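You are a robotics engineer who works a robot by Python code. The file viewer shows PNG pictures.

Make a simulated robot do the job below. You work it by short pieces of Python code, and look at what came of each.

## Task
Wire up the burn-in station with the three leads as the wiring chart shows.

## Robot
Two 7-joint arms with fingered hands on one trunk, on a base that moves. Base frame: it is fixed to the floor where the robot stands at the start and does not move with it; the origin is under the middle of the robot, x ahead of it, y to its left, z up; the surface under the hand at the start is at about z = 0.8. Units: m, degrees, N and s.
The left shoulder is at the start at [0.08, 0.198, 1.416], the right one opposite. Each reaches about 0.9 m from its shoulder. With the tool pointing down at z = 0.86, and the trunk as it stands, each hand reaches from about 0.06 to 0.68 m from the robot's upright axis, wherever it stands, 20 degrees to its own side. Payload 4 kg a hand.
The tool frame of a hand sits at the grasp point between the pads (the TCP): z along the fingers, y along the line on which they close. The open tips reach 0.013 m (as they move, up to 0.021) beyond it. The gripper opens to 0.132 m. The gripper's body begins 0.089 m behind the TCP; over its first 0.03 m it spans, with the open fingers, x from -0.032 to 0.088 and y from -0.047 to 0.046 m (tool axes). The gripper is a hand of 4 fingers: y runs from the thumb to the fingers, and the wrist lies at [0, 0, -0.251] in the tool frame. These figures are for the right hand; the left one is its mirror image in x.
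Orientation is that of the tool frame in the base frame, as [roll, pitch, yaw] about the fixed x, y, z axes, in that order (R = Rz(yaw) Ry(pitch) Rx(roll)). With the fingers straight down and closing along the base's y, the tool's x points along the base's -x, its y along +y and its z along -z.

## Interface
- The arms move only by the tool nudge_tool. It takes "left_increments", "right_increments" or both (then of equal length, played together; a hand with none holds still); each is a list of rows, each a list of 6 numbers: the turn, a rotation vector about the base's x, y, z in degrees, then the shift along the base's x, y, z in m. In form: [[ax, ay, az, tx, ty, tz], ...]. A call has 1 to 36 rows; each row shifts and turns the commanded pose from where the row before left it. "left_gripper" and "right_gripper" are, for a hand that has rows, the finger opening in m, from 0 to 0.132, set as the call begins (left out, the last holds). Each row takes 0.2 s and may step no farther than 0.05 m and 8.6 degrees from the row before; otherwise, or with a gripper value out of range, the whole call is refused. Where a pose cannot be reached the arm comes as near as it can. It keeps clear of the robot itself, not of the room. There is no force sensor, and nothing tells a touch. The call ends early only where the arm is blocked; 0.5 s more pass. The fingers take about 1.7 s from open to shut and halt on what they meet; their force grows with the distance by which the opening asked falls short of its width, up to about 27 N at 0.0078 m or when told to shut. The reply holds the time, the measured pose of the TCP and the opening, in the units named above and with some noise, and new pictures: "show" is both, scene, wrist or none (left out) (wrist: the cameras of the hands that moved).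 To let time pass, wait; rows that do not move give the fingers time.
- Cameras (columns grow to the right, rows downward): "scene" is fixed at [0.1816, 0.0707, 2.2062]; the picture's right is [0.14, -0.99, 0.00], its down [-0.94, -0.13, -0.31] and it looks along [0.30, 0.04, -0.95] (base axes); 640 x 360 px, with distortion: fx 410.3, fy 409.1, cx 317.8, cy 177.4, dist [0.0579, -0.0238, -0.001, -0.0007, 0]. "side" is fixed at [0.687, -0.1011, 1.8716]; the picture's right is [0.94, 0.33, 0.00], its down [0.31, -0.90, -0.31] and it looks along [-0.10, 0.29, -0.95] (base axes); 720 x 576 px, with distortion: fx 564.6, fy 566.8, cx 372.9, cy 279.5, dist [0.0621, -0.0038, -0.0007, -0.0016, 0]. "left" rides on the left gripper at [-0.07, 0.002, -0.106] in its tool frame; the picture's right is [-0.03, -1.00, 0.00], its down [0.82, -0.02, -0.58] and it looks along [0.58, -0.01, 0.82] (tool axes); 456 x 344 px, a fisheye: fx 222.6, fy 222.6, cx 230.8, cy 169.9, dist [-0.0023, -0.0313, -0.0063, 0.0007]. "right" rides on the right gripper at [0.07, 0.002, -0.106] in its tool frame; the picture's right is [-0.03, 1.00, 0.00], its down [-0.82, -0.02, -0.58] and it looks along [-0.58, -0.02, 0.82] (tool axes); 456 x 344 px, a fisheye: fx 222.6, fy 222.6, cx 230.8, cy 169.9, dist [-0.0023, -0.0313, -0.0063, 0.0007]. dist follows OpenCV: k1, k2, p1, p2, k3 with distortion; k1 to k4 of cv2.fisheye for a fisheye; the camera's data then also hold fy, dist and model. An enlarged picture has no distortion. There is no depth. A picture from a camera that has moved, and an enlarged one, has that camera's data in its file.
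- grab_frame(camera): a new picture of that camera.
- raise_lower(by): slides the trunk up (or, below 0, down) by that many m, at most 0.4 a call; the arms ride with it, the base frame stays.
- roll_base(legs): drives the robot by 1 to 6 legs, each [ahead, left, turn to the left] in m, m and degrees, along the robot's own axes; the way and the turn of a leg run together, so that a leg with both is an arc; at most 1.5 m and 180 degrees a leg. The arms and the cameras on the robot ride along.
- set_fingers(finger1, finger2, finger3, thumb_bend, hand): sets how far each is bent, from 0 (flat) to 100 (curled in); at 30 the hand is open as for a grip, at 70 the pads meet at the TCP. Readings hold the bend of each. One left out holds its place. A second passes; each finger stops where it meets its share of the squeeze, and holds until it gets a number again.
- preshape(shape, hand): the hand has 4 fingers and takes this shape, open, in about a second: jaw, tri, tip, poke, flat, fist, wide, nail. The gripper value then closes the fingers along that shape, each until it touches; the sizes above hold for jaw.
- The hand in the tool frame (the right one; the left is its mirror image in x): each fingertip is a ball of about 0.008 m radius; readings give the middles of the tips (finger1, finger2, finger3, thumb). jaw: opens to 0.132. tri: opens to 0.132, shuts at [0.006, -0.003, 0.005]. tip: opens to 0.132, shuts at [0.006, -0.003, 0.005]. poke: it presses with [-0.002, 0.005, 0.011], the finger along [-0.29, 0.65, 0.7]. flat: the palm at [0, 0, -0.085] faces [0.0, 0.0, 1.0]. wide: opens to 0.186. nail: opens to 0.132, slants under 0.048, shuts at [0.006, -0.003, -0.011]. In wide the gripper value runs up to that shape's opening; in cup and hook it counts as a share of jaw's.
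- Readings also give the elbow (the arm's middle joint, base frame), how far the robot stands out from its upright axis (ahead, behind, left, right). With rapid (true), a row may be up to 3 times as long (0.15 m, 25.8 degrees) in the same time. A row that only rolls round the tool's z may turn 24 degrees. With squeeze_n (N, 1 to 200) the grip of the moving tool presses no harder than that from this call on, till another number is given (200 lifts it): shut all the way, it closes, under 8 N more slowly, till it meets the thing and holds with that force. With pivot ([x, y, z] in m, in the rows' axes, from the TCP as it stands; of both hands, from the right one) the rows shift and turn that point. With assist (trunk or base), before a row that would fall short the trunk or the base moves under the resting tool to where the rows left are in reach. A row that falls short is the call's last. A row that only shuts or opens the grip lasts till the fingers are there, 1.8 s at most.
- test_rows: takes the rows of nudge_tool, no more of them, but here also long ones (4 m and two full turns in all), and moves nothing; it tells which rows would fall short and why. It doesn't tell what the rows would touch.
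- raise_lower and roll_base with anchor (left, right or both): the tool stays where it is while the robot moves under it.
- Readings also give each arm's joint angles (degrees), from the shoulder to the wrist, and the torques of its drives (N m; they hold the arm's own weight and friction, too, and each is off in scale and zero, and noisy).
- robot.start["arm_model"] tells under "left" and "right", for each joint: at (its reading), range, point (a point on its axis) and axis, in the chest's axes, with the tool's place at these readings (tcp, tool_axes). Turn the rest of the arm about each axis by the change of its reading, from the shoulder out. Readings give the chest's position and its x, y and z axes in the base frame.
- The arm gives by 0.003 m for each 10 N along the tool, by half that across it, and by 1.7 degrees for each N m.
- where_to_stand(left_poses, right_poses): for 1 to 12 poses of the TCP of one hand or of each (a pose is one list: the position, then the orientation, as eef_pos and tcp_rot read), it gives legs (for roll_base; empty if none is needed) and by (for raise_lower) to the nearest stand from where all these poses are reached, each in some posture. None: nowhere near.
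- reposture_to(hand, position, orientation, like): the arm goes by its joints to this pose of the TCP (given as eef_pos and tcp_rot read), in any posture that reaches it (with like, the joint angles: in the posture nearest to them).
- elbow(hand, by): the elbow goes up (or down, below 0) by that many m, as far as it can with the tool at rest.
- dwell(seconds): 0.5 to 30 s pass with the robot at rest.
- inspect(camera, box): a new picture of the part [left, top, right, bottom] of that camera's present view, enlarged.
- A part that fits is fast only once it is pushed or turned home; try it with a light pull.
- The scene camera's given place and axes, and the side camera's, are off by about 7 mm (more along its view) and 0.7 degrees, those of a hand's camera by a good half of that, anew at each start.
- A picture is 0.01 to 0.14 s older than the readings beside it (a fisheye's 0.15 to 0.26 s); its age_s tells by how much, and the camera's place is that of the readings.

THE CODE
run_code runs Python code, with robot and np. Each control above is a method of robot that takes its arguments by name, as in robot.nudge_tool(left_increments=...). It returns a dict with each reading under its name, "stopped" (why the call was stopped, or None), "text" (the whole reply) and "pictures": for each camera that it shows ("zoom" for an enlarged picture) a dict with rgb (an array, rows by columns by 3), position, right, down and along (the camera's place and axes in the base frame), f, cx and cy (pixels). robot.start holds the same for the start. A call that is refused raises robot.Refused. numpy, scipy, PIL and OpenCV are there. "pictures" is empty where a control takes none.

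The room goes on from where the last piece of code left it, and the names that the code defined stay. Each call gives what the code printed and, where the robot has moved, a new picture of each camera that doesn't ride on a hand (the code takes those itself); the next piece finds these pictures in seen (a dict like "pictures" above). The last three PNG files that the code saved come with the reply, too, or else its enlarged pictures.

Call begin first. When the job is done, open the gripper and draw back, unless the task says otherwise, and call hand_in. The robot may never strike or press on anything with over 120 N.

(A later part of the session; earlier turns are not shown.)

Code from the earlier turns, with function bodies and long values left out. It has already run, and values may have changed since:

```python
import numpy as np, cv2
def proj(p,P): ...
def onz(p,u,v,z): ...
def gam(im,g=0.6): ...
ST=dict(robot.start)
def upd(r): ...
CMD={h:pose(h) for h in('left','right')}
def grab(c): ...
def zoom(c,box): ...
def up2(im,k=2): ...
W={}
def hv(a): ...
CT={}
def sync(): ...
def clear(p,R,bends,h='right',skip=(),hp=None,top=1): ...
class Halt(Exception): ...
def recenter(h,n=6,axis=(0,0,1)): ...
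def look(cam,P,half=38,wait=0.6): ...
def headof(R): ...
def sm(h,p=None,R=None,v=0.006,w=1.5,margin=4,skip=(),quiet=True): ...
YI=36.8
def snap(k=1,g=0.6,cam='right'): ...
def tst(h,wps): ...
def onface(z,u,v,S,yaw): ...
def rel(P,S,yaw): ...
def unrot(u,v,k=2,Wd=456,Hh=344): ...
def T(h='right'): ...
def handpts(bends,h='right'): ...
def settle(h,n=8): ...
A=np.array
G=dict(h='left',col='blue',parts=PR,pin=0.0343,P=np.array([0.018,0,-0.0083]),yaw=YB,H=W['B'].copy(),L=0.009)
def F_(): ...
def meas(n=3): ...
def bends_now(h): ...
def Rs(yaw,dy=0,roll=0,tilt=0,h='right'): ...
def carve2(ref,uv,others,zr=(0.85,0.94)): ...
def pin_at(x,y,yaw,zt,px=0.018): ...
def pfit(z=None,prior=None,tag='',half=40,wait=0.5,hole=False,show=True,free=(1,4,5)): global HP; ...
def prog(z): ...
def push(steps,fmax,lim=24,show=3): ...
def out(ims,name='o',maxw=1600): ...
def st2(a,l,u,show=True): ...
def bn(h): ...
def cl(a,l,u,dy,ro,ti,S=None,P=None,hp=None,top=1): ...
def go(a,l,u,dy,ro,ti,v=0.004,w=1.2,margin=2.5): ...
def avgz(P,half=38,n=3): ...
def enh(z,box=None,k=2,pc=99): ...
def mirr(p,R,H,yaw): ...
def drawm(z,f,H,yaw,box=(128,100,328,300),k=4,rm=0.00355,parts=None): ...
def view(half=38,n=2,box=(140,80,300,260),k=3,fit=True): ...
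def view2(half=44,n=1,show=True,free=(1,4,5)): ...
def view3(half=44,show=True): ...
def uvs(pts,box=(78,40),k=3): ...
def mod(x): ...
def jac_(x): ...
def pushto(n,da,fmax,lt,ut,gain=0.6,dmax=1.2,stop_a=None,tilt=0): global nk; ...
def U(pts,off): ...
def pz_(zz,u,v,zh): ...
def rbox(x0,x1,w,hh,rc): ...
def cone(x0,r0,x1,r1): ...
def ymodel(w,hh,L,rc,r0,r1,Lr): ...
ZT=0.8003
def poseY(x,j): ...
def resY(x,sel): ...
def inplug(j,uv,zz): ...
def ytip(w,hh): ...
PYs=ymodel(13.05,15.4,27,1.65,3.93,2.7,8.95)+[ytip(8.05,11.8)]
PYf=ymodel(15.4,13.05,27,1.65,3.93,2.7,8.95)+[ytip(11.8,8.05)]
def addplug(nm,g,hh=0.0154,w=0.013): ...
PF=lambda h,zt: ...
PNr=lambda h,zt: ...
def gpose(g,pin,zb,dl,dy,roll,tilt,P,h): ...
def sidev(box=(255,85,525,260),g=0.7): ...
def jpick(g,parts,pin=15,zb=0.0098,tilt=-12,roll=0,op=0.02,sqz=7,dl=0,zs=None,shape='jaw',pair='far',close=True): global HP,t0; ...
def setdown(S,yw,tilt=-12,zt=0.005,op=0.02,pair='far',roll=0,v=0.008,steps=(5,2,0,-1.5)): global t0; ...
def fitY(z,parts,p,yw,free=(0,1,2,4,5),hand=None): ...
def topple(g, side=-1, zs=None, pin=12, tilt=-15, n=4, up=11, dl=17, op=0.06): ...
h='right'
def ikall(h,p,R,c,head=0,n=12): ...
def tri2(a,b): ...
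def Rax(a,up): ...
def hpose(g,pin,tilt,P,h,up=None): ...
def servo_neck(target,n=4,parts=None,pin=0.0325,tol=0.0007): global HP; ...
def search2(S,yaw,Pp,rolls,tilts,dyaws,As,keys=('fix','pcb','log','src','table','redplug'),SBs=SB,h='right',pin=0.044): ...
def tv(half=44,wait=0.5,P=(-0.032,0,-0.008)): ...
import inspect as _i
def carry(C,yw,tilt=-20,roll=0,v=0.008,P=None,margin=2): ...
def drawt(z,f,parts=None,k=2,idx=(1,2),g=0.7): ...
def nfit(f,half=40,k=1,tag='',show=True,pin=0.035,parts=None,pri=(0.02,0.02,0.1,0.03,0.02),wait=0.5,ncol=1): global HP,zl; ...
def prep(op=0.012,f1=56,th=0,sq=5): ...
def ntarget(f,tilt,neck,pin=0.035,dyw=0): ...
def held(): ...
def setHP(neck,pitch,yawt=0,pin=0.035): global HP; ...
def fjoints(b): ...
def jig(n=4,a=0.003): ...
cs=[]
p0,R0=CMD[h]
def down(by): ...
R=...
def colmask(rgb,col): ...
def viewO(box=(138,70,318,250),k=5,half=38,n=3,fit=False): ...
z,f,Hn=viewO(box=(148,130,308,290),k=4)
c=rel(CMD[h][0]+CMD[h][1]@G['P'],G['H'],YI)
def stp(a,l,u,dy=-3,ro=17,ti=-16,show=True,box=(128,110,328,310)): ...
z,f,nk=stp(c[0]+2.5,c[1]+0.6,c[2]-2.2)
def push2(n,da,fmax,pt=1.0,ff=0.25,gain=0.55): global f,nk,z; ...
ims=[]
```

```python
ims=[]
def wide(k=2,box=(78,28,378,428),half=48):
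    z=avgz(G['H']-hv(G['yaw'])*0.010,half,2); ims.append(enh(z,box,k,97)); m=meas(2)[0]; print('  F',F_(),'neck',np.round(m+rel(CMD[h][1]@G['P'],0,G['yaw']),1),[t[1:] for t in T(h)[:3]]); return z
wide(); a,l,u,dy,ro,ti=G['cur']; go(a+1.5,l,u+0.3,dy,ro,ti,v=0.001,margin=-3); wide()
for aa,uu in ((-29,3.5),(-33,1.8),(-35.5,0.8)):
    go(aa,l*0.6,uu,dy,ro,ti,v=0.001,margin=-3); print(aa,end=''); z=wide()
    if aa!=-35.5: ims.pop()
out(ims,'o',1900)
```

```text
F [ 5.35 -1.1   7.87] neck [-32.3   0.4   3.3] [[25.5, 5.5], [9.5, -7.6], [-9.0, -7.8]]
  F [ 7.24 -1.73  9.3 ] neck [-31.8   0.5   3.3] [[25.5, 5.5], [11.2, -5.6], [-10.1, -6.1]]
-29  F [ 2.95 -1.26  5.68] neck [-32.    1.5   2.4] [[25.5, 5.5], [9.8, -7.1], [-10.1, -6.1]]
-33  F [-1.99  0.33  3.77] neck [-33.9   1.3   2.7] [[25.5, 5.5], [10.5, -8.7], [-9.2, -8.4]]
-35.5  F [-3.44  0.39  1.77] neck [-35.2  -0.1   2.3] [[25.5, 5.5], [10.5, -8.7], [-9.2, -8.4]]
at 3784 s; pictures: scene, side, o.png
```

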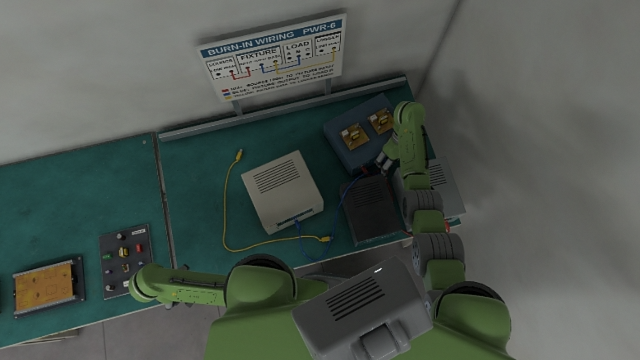

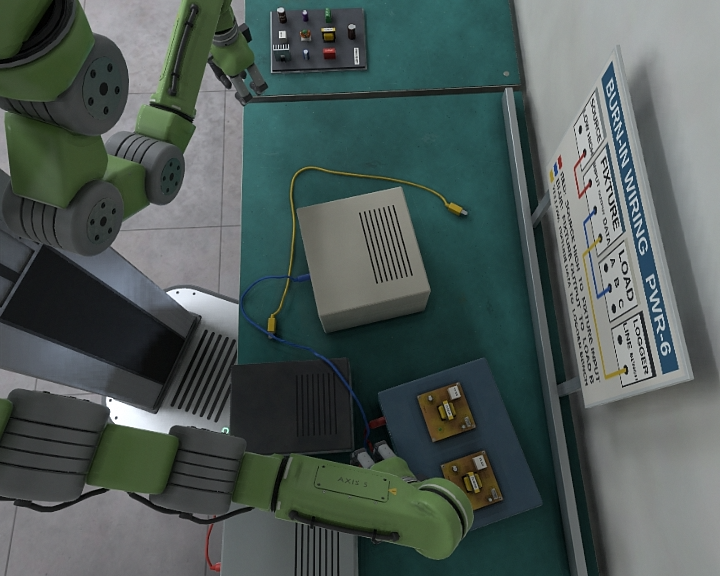

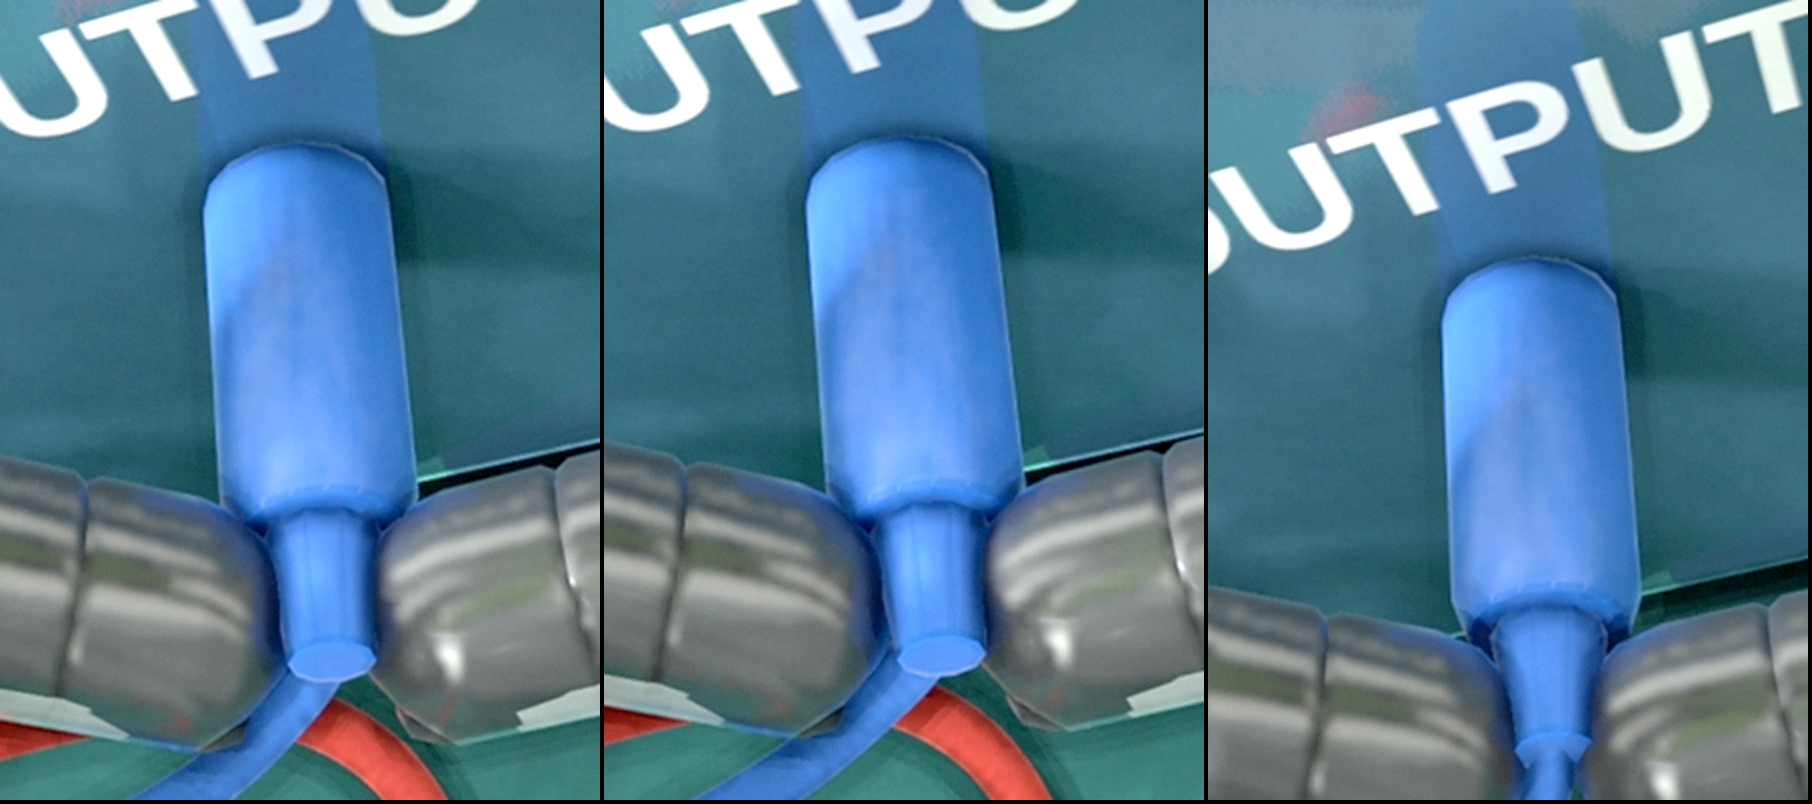

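```python
ims=[]
a,l,u,dy,ro,ti=G['cur']
for i in range(3):
    upd(robot.set_fingers(finger2=64,hand=h)); print(settle(h,4))
    if T(h)[1][1]>14.5: break
z=wide(k=1)
out(ims+[snap(2,0.6,'right')],'o',1900)
```

```text
[[18.4, 25.5, 5.5], [-18.4, 19.1, -1.6], [-17.8, -9.2, -8.4], [18.7, -96.3, -9.6]]
  F [-0.16 -0.53  1.18] neck [-35.6   0.2   2. ] [[25.5, 5.5], [19.1, -1.6], [-9.2, -8.4]]
at 3788 s; pictures: scene, side, o.png
```

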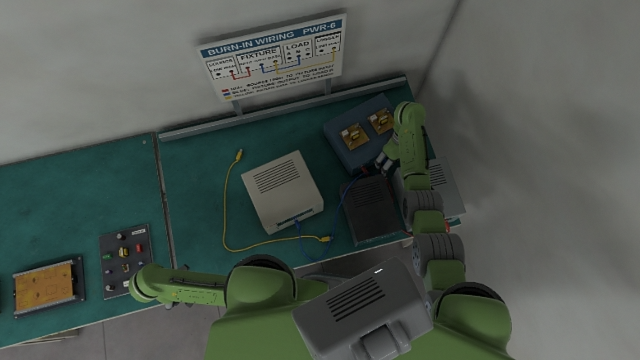

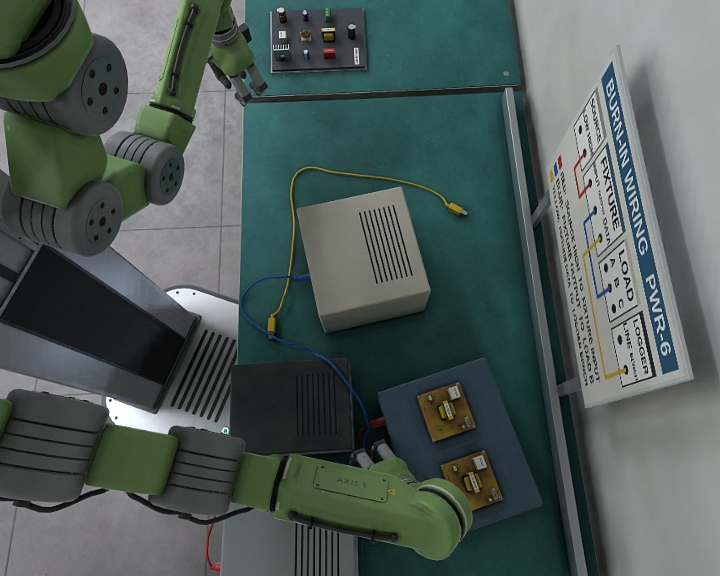

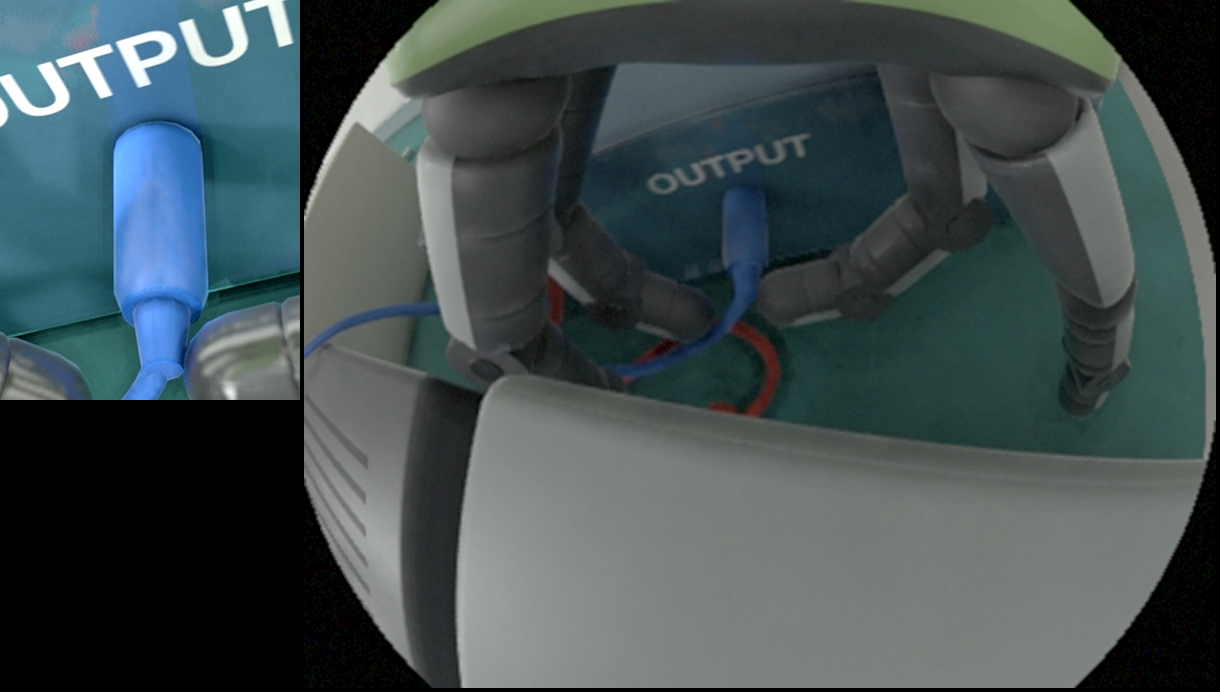

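```python
ims=[]
hpI=handpts([58.8,('n',0.019,-0.0016),('n',0.0092,-0.0084),2],h)
print(go(-36.5,3.0,2,-3,17,-16,v=0.002)); 
for by in (0.015,0.02,0.02):
    down(by); ims.append(snap(1,0.6,'right'))
out(ims,'o',1900)
```

```text
(8.7, 'src', 'f1.2')
down [-36.5, 3.0, 17.0, -3, 17, -16] (8.7, 'src', 'f1.2') err [-1.34 -1.23  1.33] 1.3314 [-7.6, 57.3, -16.0, 46.3, 131.5, 142.6, 6.4] None
down [-36.5, 3.0, 37.0, -3, 17, -16] (8.7, 'src', 'f1.2') err [-2.01 -0.49  1.43] 1.3523 [-7.6, 57.2, -16.0, 46.4, 131.5, 142.6, 6.3] None
down [-36.5, 3.0, 57.0, -3, 17, -16] (8.7, 'src', 'f1.2') err [-0.4  -1.65  1.53] 1.3689 [-7.7, 57.1, -16.1, 47.1, 130.7, 143.6, 5.6] None
at 3795 s; pictures: scene, side, o.png
```

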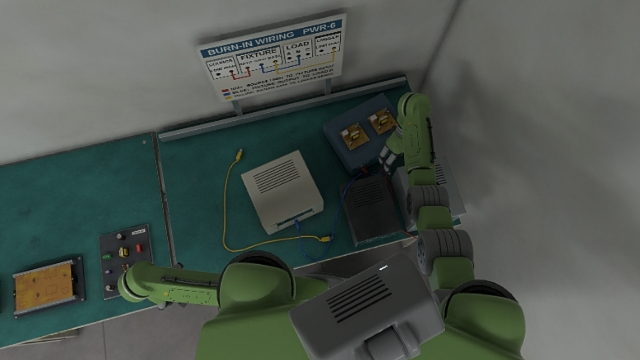

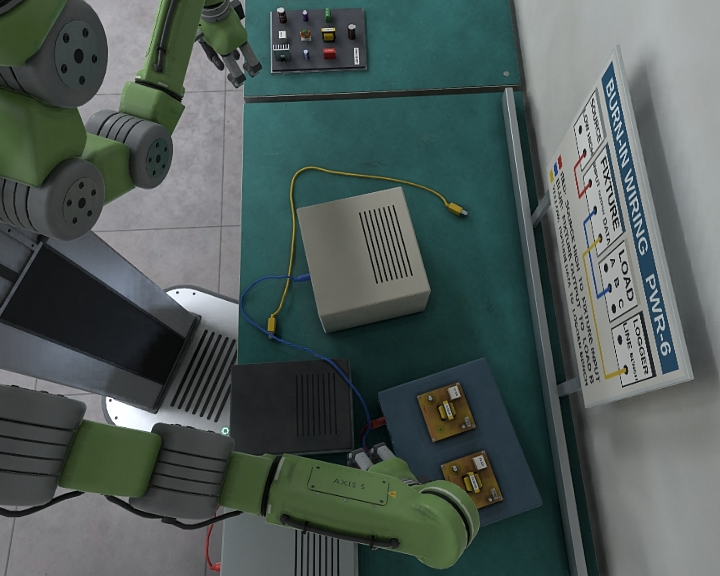

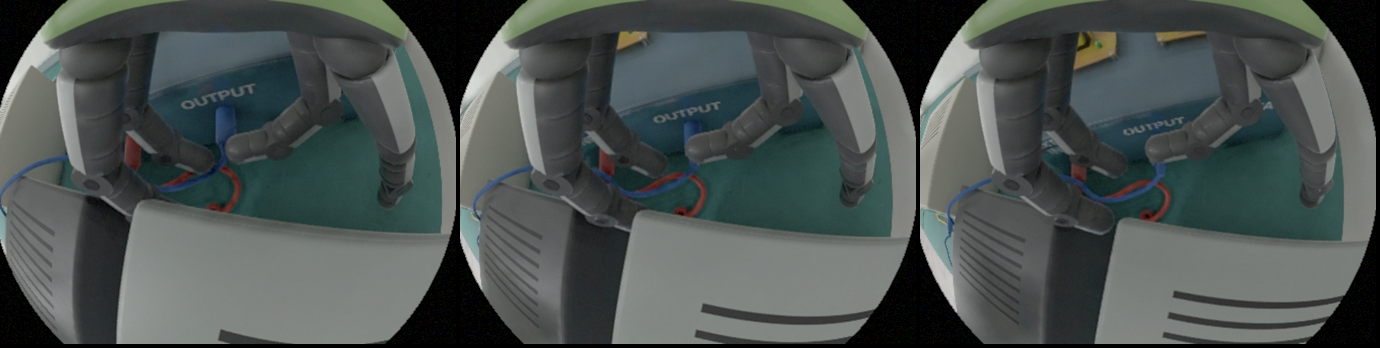

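```python
ims=[]
W['OUTPUT']=G['H'].copy(); print(W['OUTPUT'],W['DATA'])
down(0.03); down(0.028)
obsD=[]
zD=avgz(W['DATA'],38,3); obsD.append(zD); ims.append(enh(zD,None,2,99)); 
zO=avgz(W['OUTPUT']-hv(YI)*0.015,44,2); ims.append(enh(zO,None,2,99)); out(ims,'o',1900)
print((455-proj(zD,W['DATA'])[0]+0.5)*2)
```

```text
[ 0.7229 -0.0777  0.8435] [ 0.7703 -0.1438  0.8455]
down [-36.5, 3.0, 87.0, -3, 17, -16] (8.7, 'src', 'f1.2') err [-0.73 -0.03  0.73] 1.4002 [-7.6, 57.2, -16.3, 47.1, 130.7, 143.6, 5.6] None
down [-36.5, 3.0, 115.0, -3, 17, -16] (16.6, 'src', 'f1.2') err [-2.01 -0.49  1.63] 1.4283 [-7.6, 57.4, -16.5, 47.0, 131.0, 143.2, 5.8] None
[399.0205 478.5891]
at 3800 s; pictures: scene, side, o.png
```

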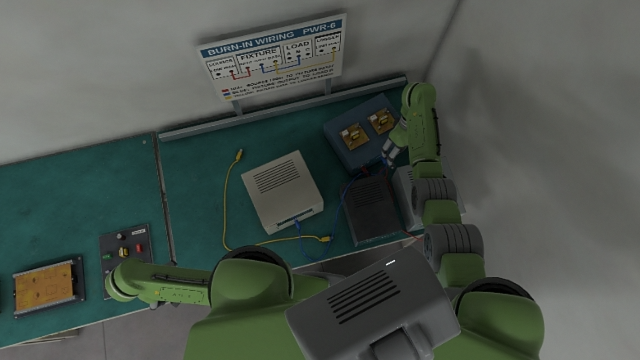

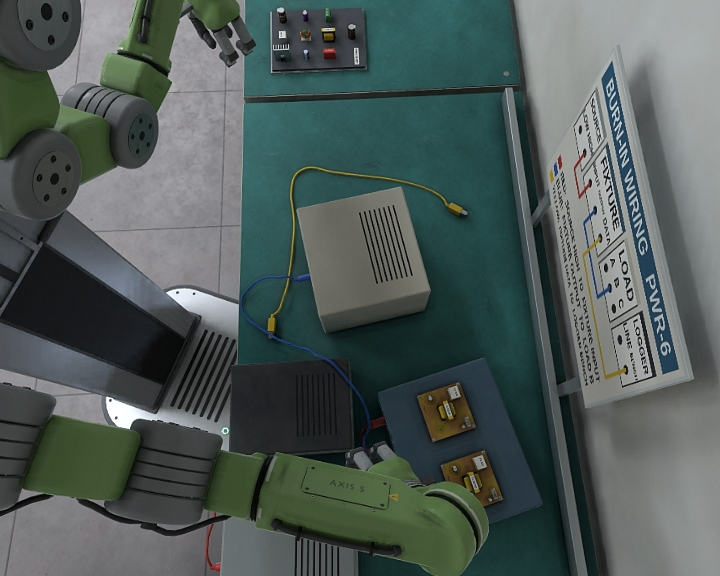

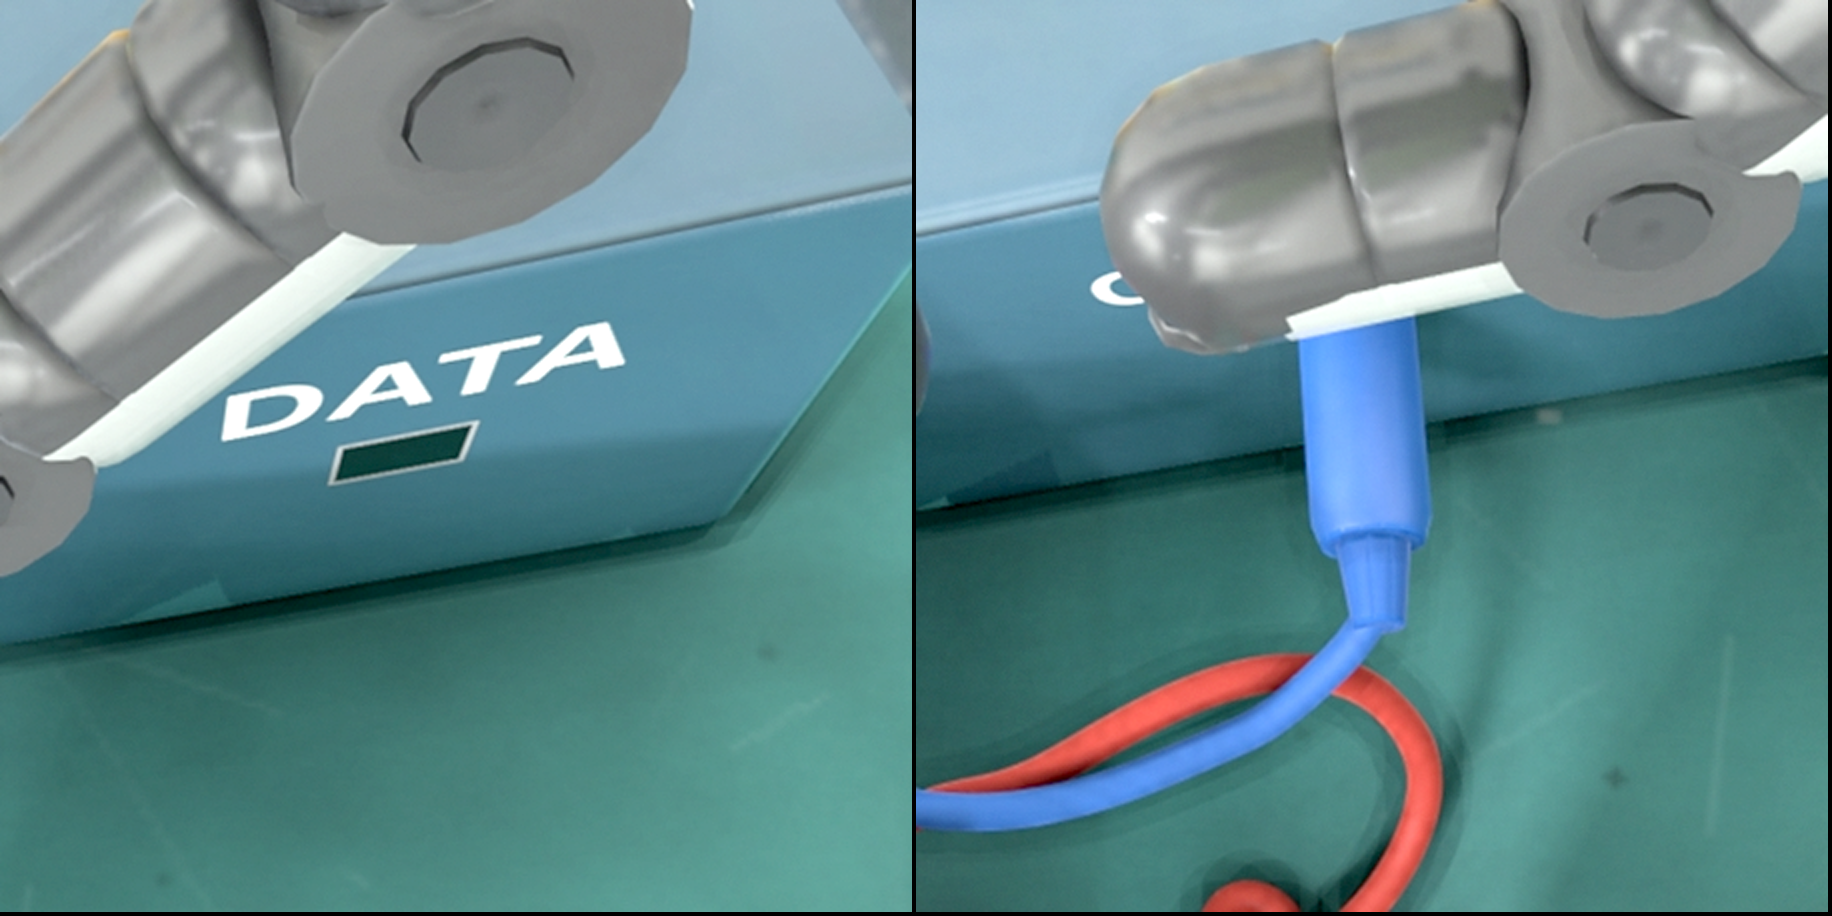

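```python
ims=[]
cs=[onface(zD,*unrot(u,v,2,456,456),W['OUTPUT'],YI) for u,v in ((339,451),(473,426),(462,459),(334,482))]
HD=np.mean(cs,0); print(HD,rel(HD,W['OUTPUT'],YI),[rel(c,HD,YI) for c in cs]); W['DATA']=HD
p0,R0=CMD[h]; sm(h,p0+[0,0,0.03],v=0.01,margin=3); print(ST['right_joint angles'])
R=Rs(25,0,0,5,h); sm(h,A([0.66,-0.11,1.03]),R,v=0.012,w=3); print(ST['right_joint angles'])
upd(robot.preshape(shape='nail',hand=h)); upd(robot.nudge_tool(right_increments=[[0]*6],right_gripper=0.03,squeeze_n=200))
for pt_ in ([0.60,-0.11,1.03],[0.68,-0.11,1.03],[0.58,-0.11,1.03]):
    try: sm(h,A(pt_),R,v=0.012,w=3)
    except Halt as e: print(e); break
    print(ST['right_joint angles'])
```

```text
Traceback (most recent call last):
  File "code469", line 2, in <module>
    cs=[onface(zD,*unrot(u,v,2,456,456),W['OUTPUT'],YI) for u,v in ((339,451),(473,426),(462,459),(334,482))]
        ~~~~~~^^^^^^^^^^^^^^^^^^^^^^^^^^^^^^^^^^^^^^^^^
  File "code136", line 2, in onface
    d=ray(z,u,v); n=hv(yaw); return z['position']+d*((np.array(S)-z['position'])@n)/(d@n)
TypeError: 'numpy.ndarray' object is not callable
at 3800 s; pictures: none, as the robot has not moved
```

```python
import linecache,ast
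def findsrc(name):
    o=[]
    for k,v in list(linecache.cache.items()):
        if k.startswith('code') and len(v)>2:
            src=''.join(v[2])
            if 'def '+name+'(' in src:
                try:
                    for n in ast.walk(ast.parse(src)):
                        if isinstance(n,ast.FunctionDef) and n.name==name: o.append((int(k[4:]),ast.get_source_segment(src,n)))
                except Exception as e: pass
    return sorted(o)
s=findsrc('ray'); print([k for k,_ in s]); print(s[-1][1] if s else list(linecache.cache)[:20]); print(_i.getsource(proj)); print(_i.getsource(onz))
```

```text
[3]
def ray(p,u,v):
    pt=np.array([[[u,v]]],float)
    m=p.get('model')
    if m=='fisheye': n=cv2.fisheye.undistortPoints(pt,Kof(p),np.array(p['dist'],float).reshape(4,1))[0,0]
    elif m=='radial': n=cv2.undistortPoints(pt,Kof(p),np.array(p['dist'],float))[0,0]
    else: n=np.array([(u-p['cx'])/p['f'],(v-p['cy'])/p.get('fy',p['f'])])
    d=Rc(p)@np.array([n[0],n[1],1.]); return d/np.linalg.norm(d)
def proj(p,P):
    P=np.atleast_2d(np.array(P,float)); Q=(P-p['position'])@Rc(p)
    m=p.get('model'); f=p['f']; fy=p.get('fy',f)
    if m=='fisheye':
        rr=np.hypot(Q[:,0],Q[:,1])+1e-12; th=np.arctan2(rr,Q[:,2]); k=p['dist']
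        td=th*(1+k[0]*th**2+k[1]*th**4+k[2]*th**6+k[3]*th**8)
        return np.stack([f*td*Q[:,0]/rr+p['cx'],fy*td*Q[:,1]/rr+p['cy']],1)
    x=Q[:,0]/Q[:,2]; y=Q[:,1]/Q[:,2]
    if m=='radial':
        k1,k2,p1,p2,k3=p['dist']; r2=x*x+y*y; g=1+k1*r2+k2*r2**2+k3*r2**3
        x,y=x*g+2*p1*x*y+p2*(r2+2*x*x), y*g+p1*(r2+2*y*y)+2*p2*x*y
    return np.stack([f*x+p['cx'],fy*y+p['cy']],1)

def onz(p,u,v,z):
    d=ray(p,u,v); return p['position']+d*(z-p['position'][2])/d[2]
at 3800 s; pictures: none, as the robot has not moved
```

```python
exec(s[-1][1]); ims=[]
cs=[onface(zD,*unrot(u,v,2,456,456),W['OUTPUT'],YI) for u,v in ((339,451),(473,426),(462,459),(334,482))]
HD=np.mean(cs,0); print(HD,rel(HD,W['OUTPUT'],YI),[rel(c,HD,YI) for c in cs]); W['DATA']=HD
p0,R0=CMD[h]; sm(h,p0+[0,0,0.03],v=0.01,margin=3); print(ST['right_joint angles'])
R=Rs(25,0,0,5,h); sm(h,A([0.66,-0.11,1.03]),R,v=0.012,w=3); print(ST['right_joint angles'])
upd(robot.preshape(shape='nail',hand=h)); upd(robot.nudge_tool(right_increments=[[0]*6],right_gripper=0.03,squeeze_n=200))
for pt_ in ([0.60,-0.11,1.03],[0.68,-0.11,1.03],[0.58,-0.11,1.03]):
    try: sm(h,A(pt_),R,v=0.012,w=3)
    except Halt as e: print(e); break
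    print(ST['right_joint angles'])
print(findsrc('jpick')[-1][1] if findsrc('jpick') else None)
```

```text
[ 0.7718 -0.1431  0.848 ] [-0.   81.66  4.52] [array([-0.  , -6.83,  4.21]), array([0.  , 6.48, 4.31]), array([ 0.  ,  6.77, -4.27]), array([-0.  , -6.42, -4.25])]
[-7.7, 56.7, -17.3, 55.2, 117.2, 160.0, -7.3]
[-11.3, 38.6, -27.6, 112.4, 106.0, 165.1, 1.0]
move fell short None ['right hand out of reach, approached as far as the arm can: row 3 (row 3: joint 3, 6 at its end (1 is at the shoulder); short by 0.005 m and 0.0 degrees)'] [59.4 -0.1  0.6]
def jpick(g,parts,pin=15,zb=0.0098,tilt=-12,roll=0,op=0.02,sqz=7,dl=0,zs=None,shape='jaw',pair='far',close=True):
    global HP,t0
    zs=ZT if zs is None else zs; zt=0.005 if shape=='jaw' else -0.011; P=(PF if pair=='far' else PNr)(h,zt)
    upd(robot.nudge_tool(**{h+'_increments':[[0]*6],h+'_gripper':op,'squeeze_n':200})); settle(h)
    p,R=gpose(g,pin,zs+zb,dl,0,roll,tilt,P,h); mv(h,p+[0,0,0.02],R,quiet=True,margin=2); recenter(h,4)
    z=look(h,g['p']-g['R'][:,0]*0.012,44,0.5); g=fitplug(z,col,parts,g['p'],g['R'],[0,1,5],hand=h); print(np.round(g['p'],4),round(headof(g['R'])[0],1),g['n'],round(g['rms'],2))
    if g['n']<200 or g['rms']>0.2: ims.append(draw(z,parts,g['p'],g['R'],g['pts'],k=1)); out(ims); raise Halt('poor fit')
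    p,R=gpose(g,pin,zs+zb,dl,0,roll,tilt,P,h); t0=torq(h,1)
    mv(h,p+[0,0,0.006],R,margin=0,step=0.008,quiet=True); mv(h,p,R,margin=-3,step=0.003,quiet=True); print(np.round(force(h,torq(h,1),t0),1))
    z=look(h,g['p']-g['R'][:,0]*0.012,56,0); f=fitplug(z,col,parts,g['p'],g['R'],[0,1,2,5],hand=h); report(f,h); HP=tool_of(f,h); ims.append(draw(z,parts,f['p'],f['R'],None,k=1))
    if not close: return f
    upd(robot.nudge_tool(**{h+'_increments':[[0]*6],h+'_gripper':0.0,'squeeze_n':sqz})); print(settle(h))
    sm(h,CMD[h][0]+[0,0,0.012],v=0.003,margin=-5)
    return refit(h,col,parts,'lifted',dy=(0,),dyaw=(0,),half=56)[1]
at 3811 s; pictures: scene, side
```

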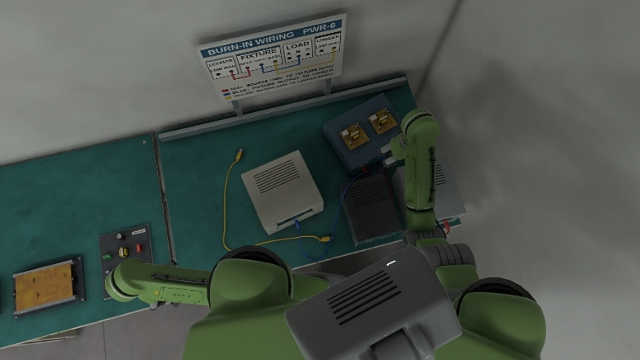

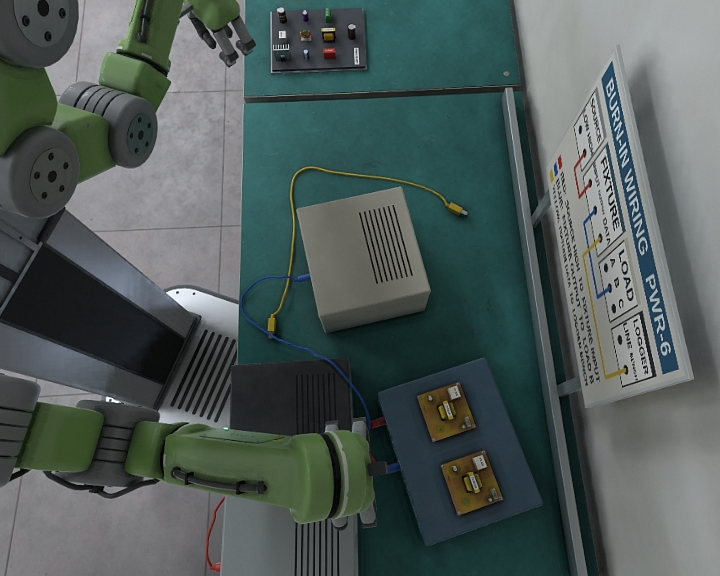

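```python
W['DATA'][2]=0.8445
sync(); print(CMD[h][0])
R=Rs(10,0,0,45,h)
try:
    sm(h,A([0.74,-0.13,1.08]),R,v=0.012,w=4); print(ST['right_joint angles'])
    for pt_ in ([0.66,-0.13,1.08],[0.76,-0.13,1.08],[0.62,-0.13,1.08]):
        sm(h,A(pt_),R,v=0.012,w=3); print(ST['right_joint angles'],ST['right_elbow'])
except Halt as e: print(e)
```

```text
[ 0.6594 -0.1101  1.0306]
[-7.0, 19.2, -16.3, 123.0, 153.1, 96.9, 57.6]
[-8.8, 5.9, -14.4, 137.2, 150.2, 100.6, 57.5] [0.2291, -0.1976, 1.0946]
[-6.7, 20.9, -13.9, 117.8, 154.0, 95.4, 57.9] [0.3146, -0.1927, 1.1141]
[-10.1, -2.5, -10.6, 142.2, 149.1, 100.9, 58.4] [0.1874, -0.2048, 1.0946]
at 3826 s; pictures: scene, side
```

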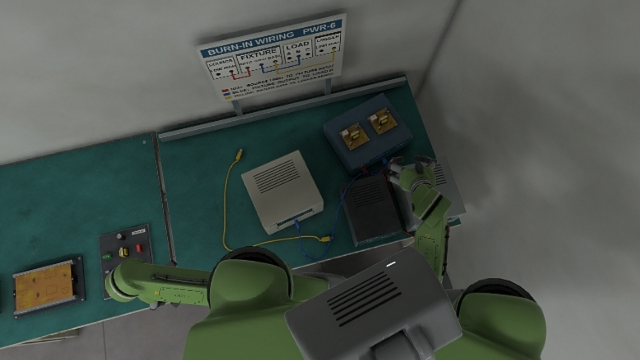

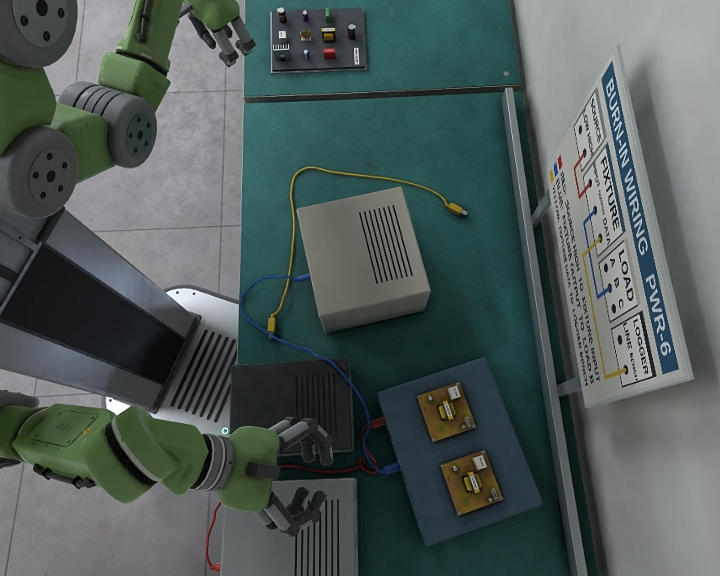

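```python
try:
    sm(h,A([0.57,-0.13,1.08]),R,v=0.012,w=3); print(ST['right_joint angles'],ST['right_elbow'])
    r=upd(robot.elbow(hand='right',by=0.04)); print(ST['right_joint angles'],ST['right_elbow'])
    sm(h,A([0.62,-0.13,1.05]),Rs(10,0,0,20,h),v=0.012,w=3); print(ST['right_joint angles'],ST['right_elbow'])
except Halt as e: print(e)
```

```text
[-12.8, -23.6, 11.3, 138.4, 148.8, 97.2, 62.2] [0.1322, -0.217, 1.1077]
[-12.7, -44.2, 42.8, 120.0, 152.8, 87.5, 66.3] [0.1151, -0.2201, 1.1431]
[-10.2, -23.2, 58.2, 85.7, 136.3, 125.1, 46.0] [0.2545, -0.1923, 1.1639]
at 3833 s; pictures: scene, side
```

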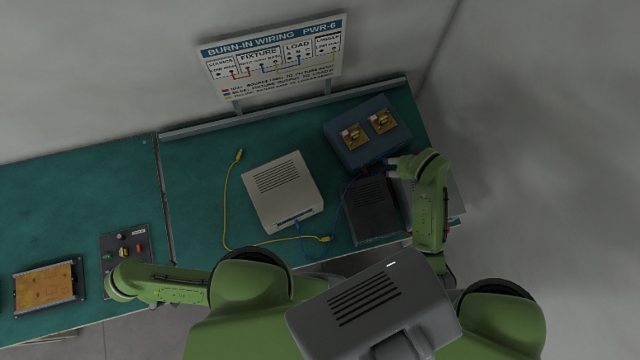

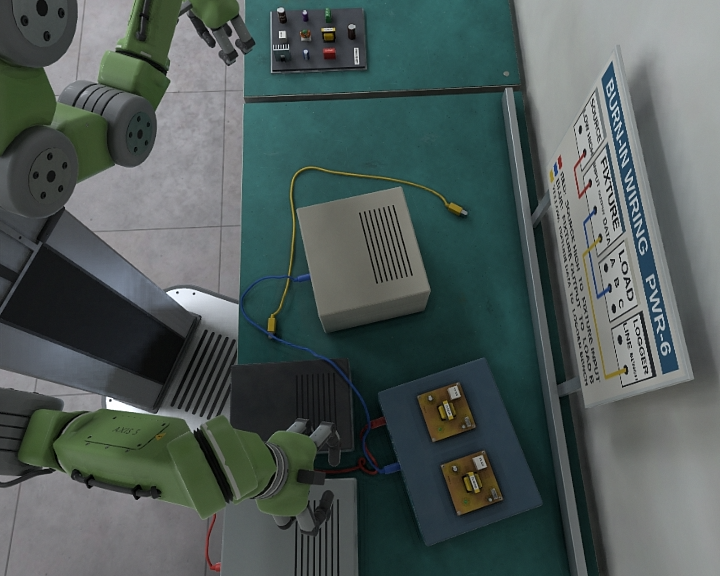

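```python
ims=[]
sd=grab('side'); zs=zoom('side',[225,150,375,370]); ims.append(gam(zs['rgb'],0.7)); zs2=zoom('side',[230,255,330,365]); ims.append(gam(zs2['rgb'],0.7)); out(ims,'o',1900)
for uv in ((272,326),(274,314),(286,290),(293,250),(292,215),(292,190),(297,174),(312,168),(345,173),(400,181),(440,195),(448,205),(466,213)):
    print(uv,np.round(onz(sd,*uv,ZT+0.004),3))
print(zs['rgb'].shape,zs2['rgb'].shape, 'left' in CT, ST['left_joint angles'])
for n_ in ('cage','fitY'): 
    s=findsrc(n_); print(s[-1][1] if s else None)
print([ (np.round(q.min(0)*1000,1),np.round(q.max(0)*1000,1)) for q in PYs],[ (np.round(q.min(0)*1000,1),np.round(q.max(0)*1000,1)) for q in PYf])
```

```text
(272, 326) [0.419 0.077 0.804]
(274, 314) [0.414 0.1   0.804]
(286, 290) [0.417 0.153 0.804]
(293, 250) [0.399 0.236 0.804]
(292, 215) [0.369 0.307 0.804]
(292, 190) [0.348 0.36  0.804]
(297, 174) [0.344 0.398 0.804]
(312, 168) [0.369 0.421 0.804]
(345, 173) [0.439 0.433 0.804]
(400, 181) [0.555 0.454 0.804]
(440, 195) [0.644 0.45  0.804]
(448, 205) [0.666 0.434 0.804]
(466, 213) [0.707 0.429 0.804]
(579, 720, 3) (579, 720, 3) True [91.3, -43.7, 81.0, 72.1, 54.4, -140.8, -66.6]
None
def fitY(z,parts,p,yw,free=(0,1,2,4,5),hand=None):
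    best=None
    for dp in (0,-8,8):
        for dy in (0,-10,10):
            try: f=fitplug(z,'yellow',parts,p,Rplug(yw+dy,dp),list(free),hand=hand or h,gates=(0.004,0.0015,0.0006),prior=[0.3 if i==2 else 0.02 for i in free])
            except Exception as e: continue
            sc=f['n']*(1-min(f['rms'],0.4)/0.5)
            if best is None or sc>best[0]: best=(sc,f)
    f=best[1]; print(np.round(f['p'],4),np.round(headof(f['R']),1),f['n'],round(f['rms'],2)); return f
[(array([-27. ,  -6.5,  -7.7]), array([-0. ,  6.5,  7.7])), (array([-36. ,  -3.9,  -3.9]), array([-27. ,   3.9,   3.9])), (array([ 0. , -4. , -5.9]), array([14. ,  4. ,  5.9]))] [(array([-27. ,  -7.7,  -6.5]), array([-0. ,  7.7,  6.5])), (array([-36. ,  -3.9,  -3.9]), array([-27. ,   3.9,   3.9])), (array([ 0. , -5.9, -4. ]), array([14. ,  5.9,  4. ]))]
at 3833 s; pictures: o.png
```

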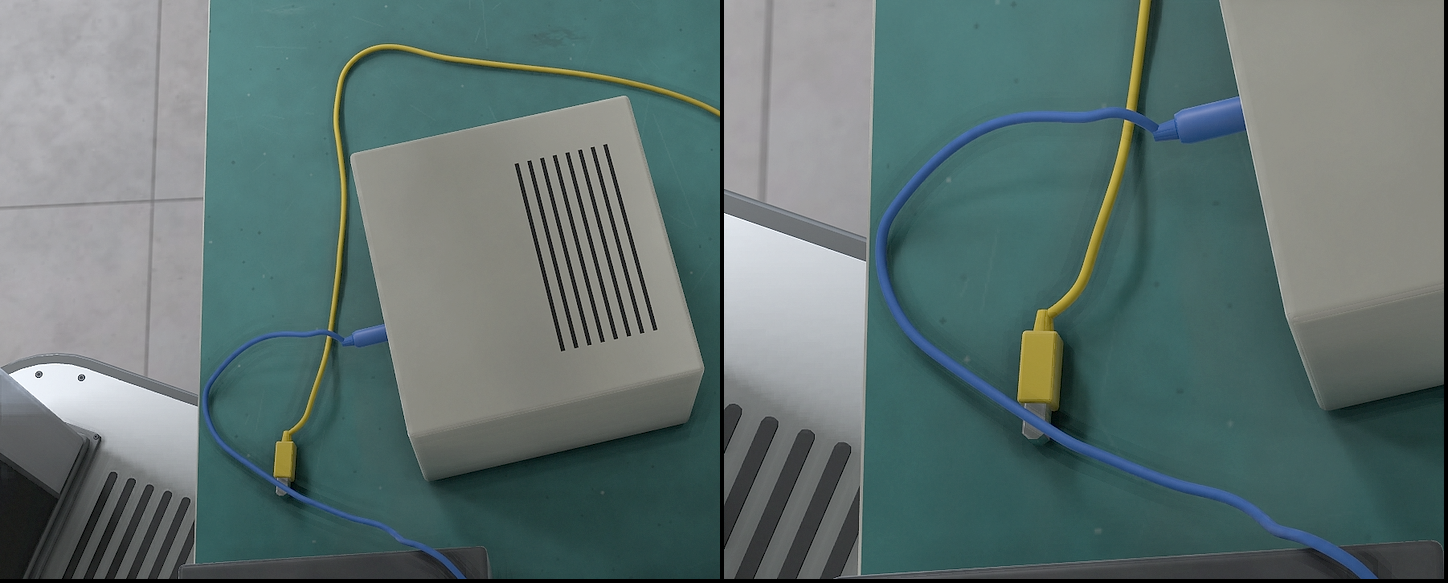

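```python
ims=[]
h='left'; col='yellow'; sync(); print(CMD[h][0])
upd(robot.nudge_tool(left_increments=[[0]*6],left_gripper=0.03,squeeze_n=200))
R=Rs(95,0,0,-8,h); wp=[(A([0.30,0.40,0.98]),R),(A([0.325,0.36,0.87]),R),(A([0.325,0.36,0.80]),R),(A([0.29,0.54,0.83]),R)]
print(tst(h,wp))
for p,R_ in wp: print(clear(p,R_,bends_now(h),h))
```

```text
[0.1951 0.5063 1.0151]
every row is in reach
(126.8, 'load', 'f1.1')
(56.8, 'load', 'f1.0')
(-0.1, 'table', 'f2.2')
(29.9, 'table', 'f2.2')
at 3835 s; pictures: scene, side
```

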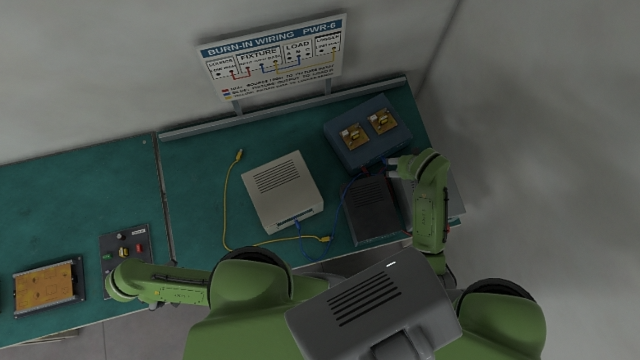

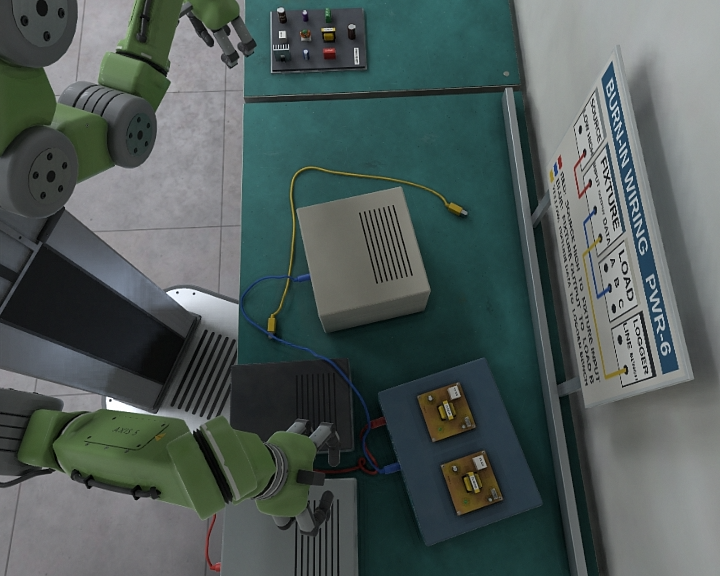

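```python
ims=[]
sm(h,A([0.28,0.44,0.93]),Rs(85,0,0,-5,h),v=0.015,w=4); print(ST['left_joint angles'])
sm(h,A([0.325,0.35,0.86]),Rs(100,0,0,0,h),v=0.012,w=4); print(ST['left_joint angles']); recenter(h,2)
z=look(h,A([0.33,0.35,ZT]),90,0.5); ims.append(up2(gam(z['rgb'],0.7)[::-1,::-1],2)); ims.append(snap(2,0.6,'left')); out(ims,'o',1900)
```

```text
[72.9, -50.5, 75.2, 70.2, 43.8, -123.9, -34.2]
Traceback (most recent call last):
  File "code476", line 3, in <module>
    sm(h,A([0.325,0.35,0.86]),Rs(100,0,0,0,h),v=0.012,w=4); print(ST['left_joint angles']); recenter(h,2)
    ~~^^^^^^^^^^^^^^^^^^^^^^^^^^^^^^^^^^^^^^^^^^^^^^^^^^^^
  File "code79", line 14, in sm
    CMD[h]=(pm,Rm); raise Halt('move fell short %s %s %s'%(r['stopped'],extra,np.round((pm-pt)*1000,1)))
                    ^^^^^^^^^^^^^^^^^^^^^^^^^^^^^^^^^^^^^^^^^^^^^^^^^^^^^^^^^^^^^^^^^^^^^^^^^^^^^^^^^^^^
Halt: move fell short stopped in row 15 (left hand): the arm was blocked (arm near the robot's body); the commanded pose is now the measured one ["stopped in row 15 (left hand): the arm was blocked (arm near the robot's body); the commanded pose is now the measured one"] [-6.6 14.   8.1]
at 3843 s; pictures: scene, side
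```

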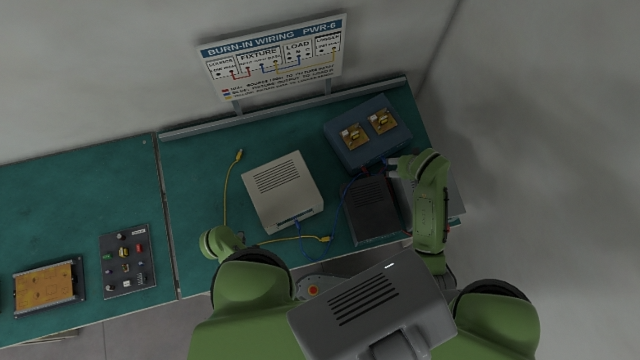

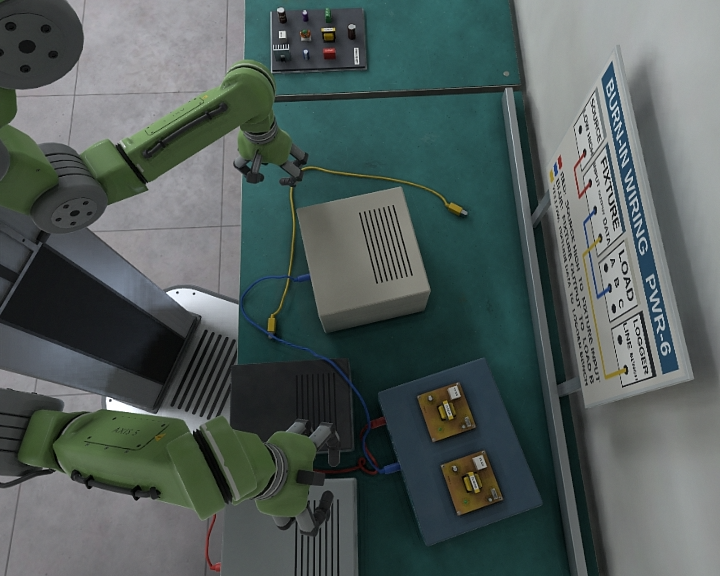

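```python
ims=[]
sync(); print(CMD[h][0],ST['left_joint angles'])
r=upd(robot.roll_base(legs=[[-0.15,0,0]])); sync(); print(ST['robot x, y, heading'],CMD[h][0])
sm(h,A([0.325,0.35,0.865]),Rs(100,0,0,0,h),v=0.012,w=4); print(ST['left_joint angles']); recenter(h,2)
z=look(h,A([0.33,0.35,ZT]),90,0.5); ims.append(up2(gam(z['rgb'],0.7)[::-1,::-1],2)); ims.append(snap(2,0.6,'left')); out(ims,'o',1900)
```

```text
[0.3183 0.3639 0.8682] [56.2, -54.3, 56.4, 89.0, 36.8, -112.0, -11.8]
[-0.0291, -0.0036, -0.5] [0.1714 0.3642 0.8679]
Traceback (most recent call last):
  File "code477", line 4, in <module>
    sm(h,A([0.325,0.35,0.865]),Rs(100,0,0,0,h),v=0.012,w=4); print(ST['left_joint angles']); recenter(h,2)
    ~~^^^^^^^^^^^^^^^^^^^^^^^^^^^^^^^^^^^^^^^^^^^^^^^^^^^^^
  File "code79", line 14, in sm
    CMD[h]=(pm,Rm); raise Halt('move fell short %s %s %s'%(r['stopped'],extra,np.round((pm-pt)*1000,1)))
                    ^^^^^^^^^^^^^^^^^^^^^^^^^^^^^^^^^^^^^^^^^^^^^^^^^^^^^^^^^^^^^^^^^^^^^^^^^^^^^^^^^^^^
Halt: move fell short stopped in row 4 (left hand): the arm was blocked (arm near the robot's body); the commanded pose is now the measured one ["stopped in row 4 (left hand): the arm was blocked (arm near the robot's body); the commanded pose is now the measured one"] [-150.7   13.2    2.3]
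at 3847 s; pictures: scene, side
```

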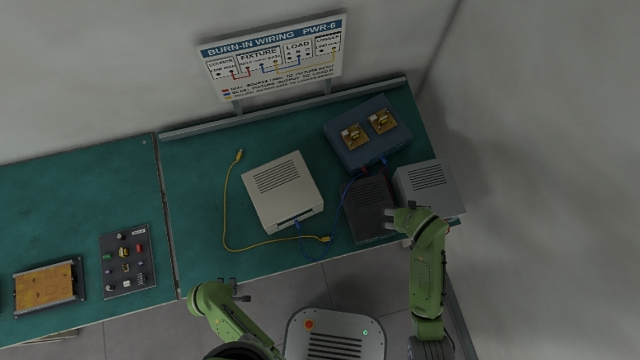

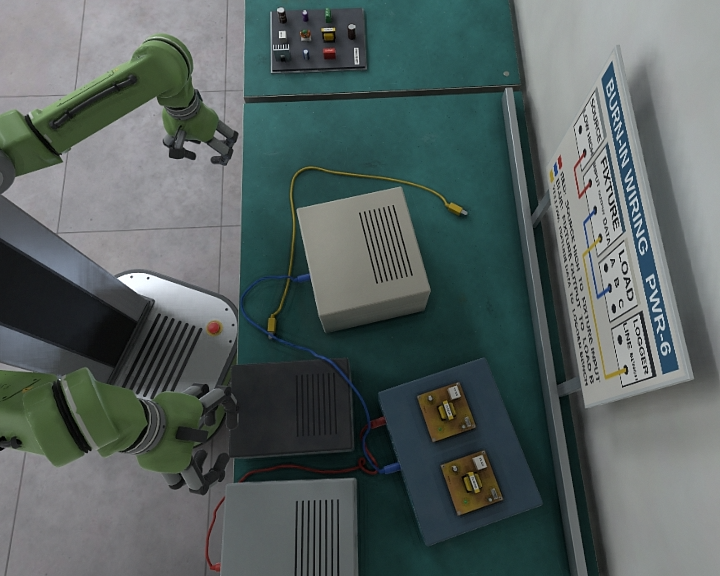

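```python
ims=[]
sync(); p0,R0=CMD[h]
try:
    sm(h,p0+[0.045,0.07,0],v=0.012); print(ST['left_joint angles'],ST['left_elbow'])
    sm(h,A([0.325,0.42,0.868]),v=0.012); print(ST['left_joint angles'],ST['left_elbow'])
    sm(h,A([0.325,0.35,0.865]),Rs(100,0,0,0,h),v=0.012,w=4); print(ST['left_joint angles']); recenter(h,2)
    z=look(h,A([0.33,0.35,ZT]),90,0.5); ims.append(up2(gam(z['rgb'],0.7)[::-1,::-1],2)); ims.append(snap(2,0.6,'left')); out(ims,'o',1900)
except Halt as e: print(e)
```

```text
[55.8, -37.7, 57.8, 75.4, 40.3, -118.5, -8.0] [0.045, 0.1838, 1.1315]
[40.7, -24.7, 57.7, 61.9, 39.9, -117.5, 6.6] [0.0884, 0.2272, 1.1324]
[30.6, -35.3, 61.2, 68.1, 38.5, -115.4, 18.4]
recenter [0.1 0.7 2.8] [-0.25 -0.04  0.15] sd [0.  0.5 0.1]
at 3859 s; pictures: scene, side, o.png
```

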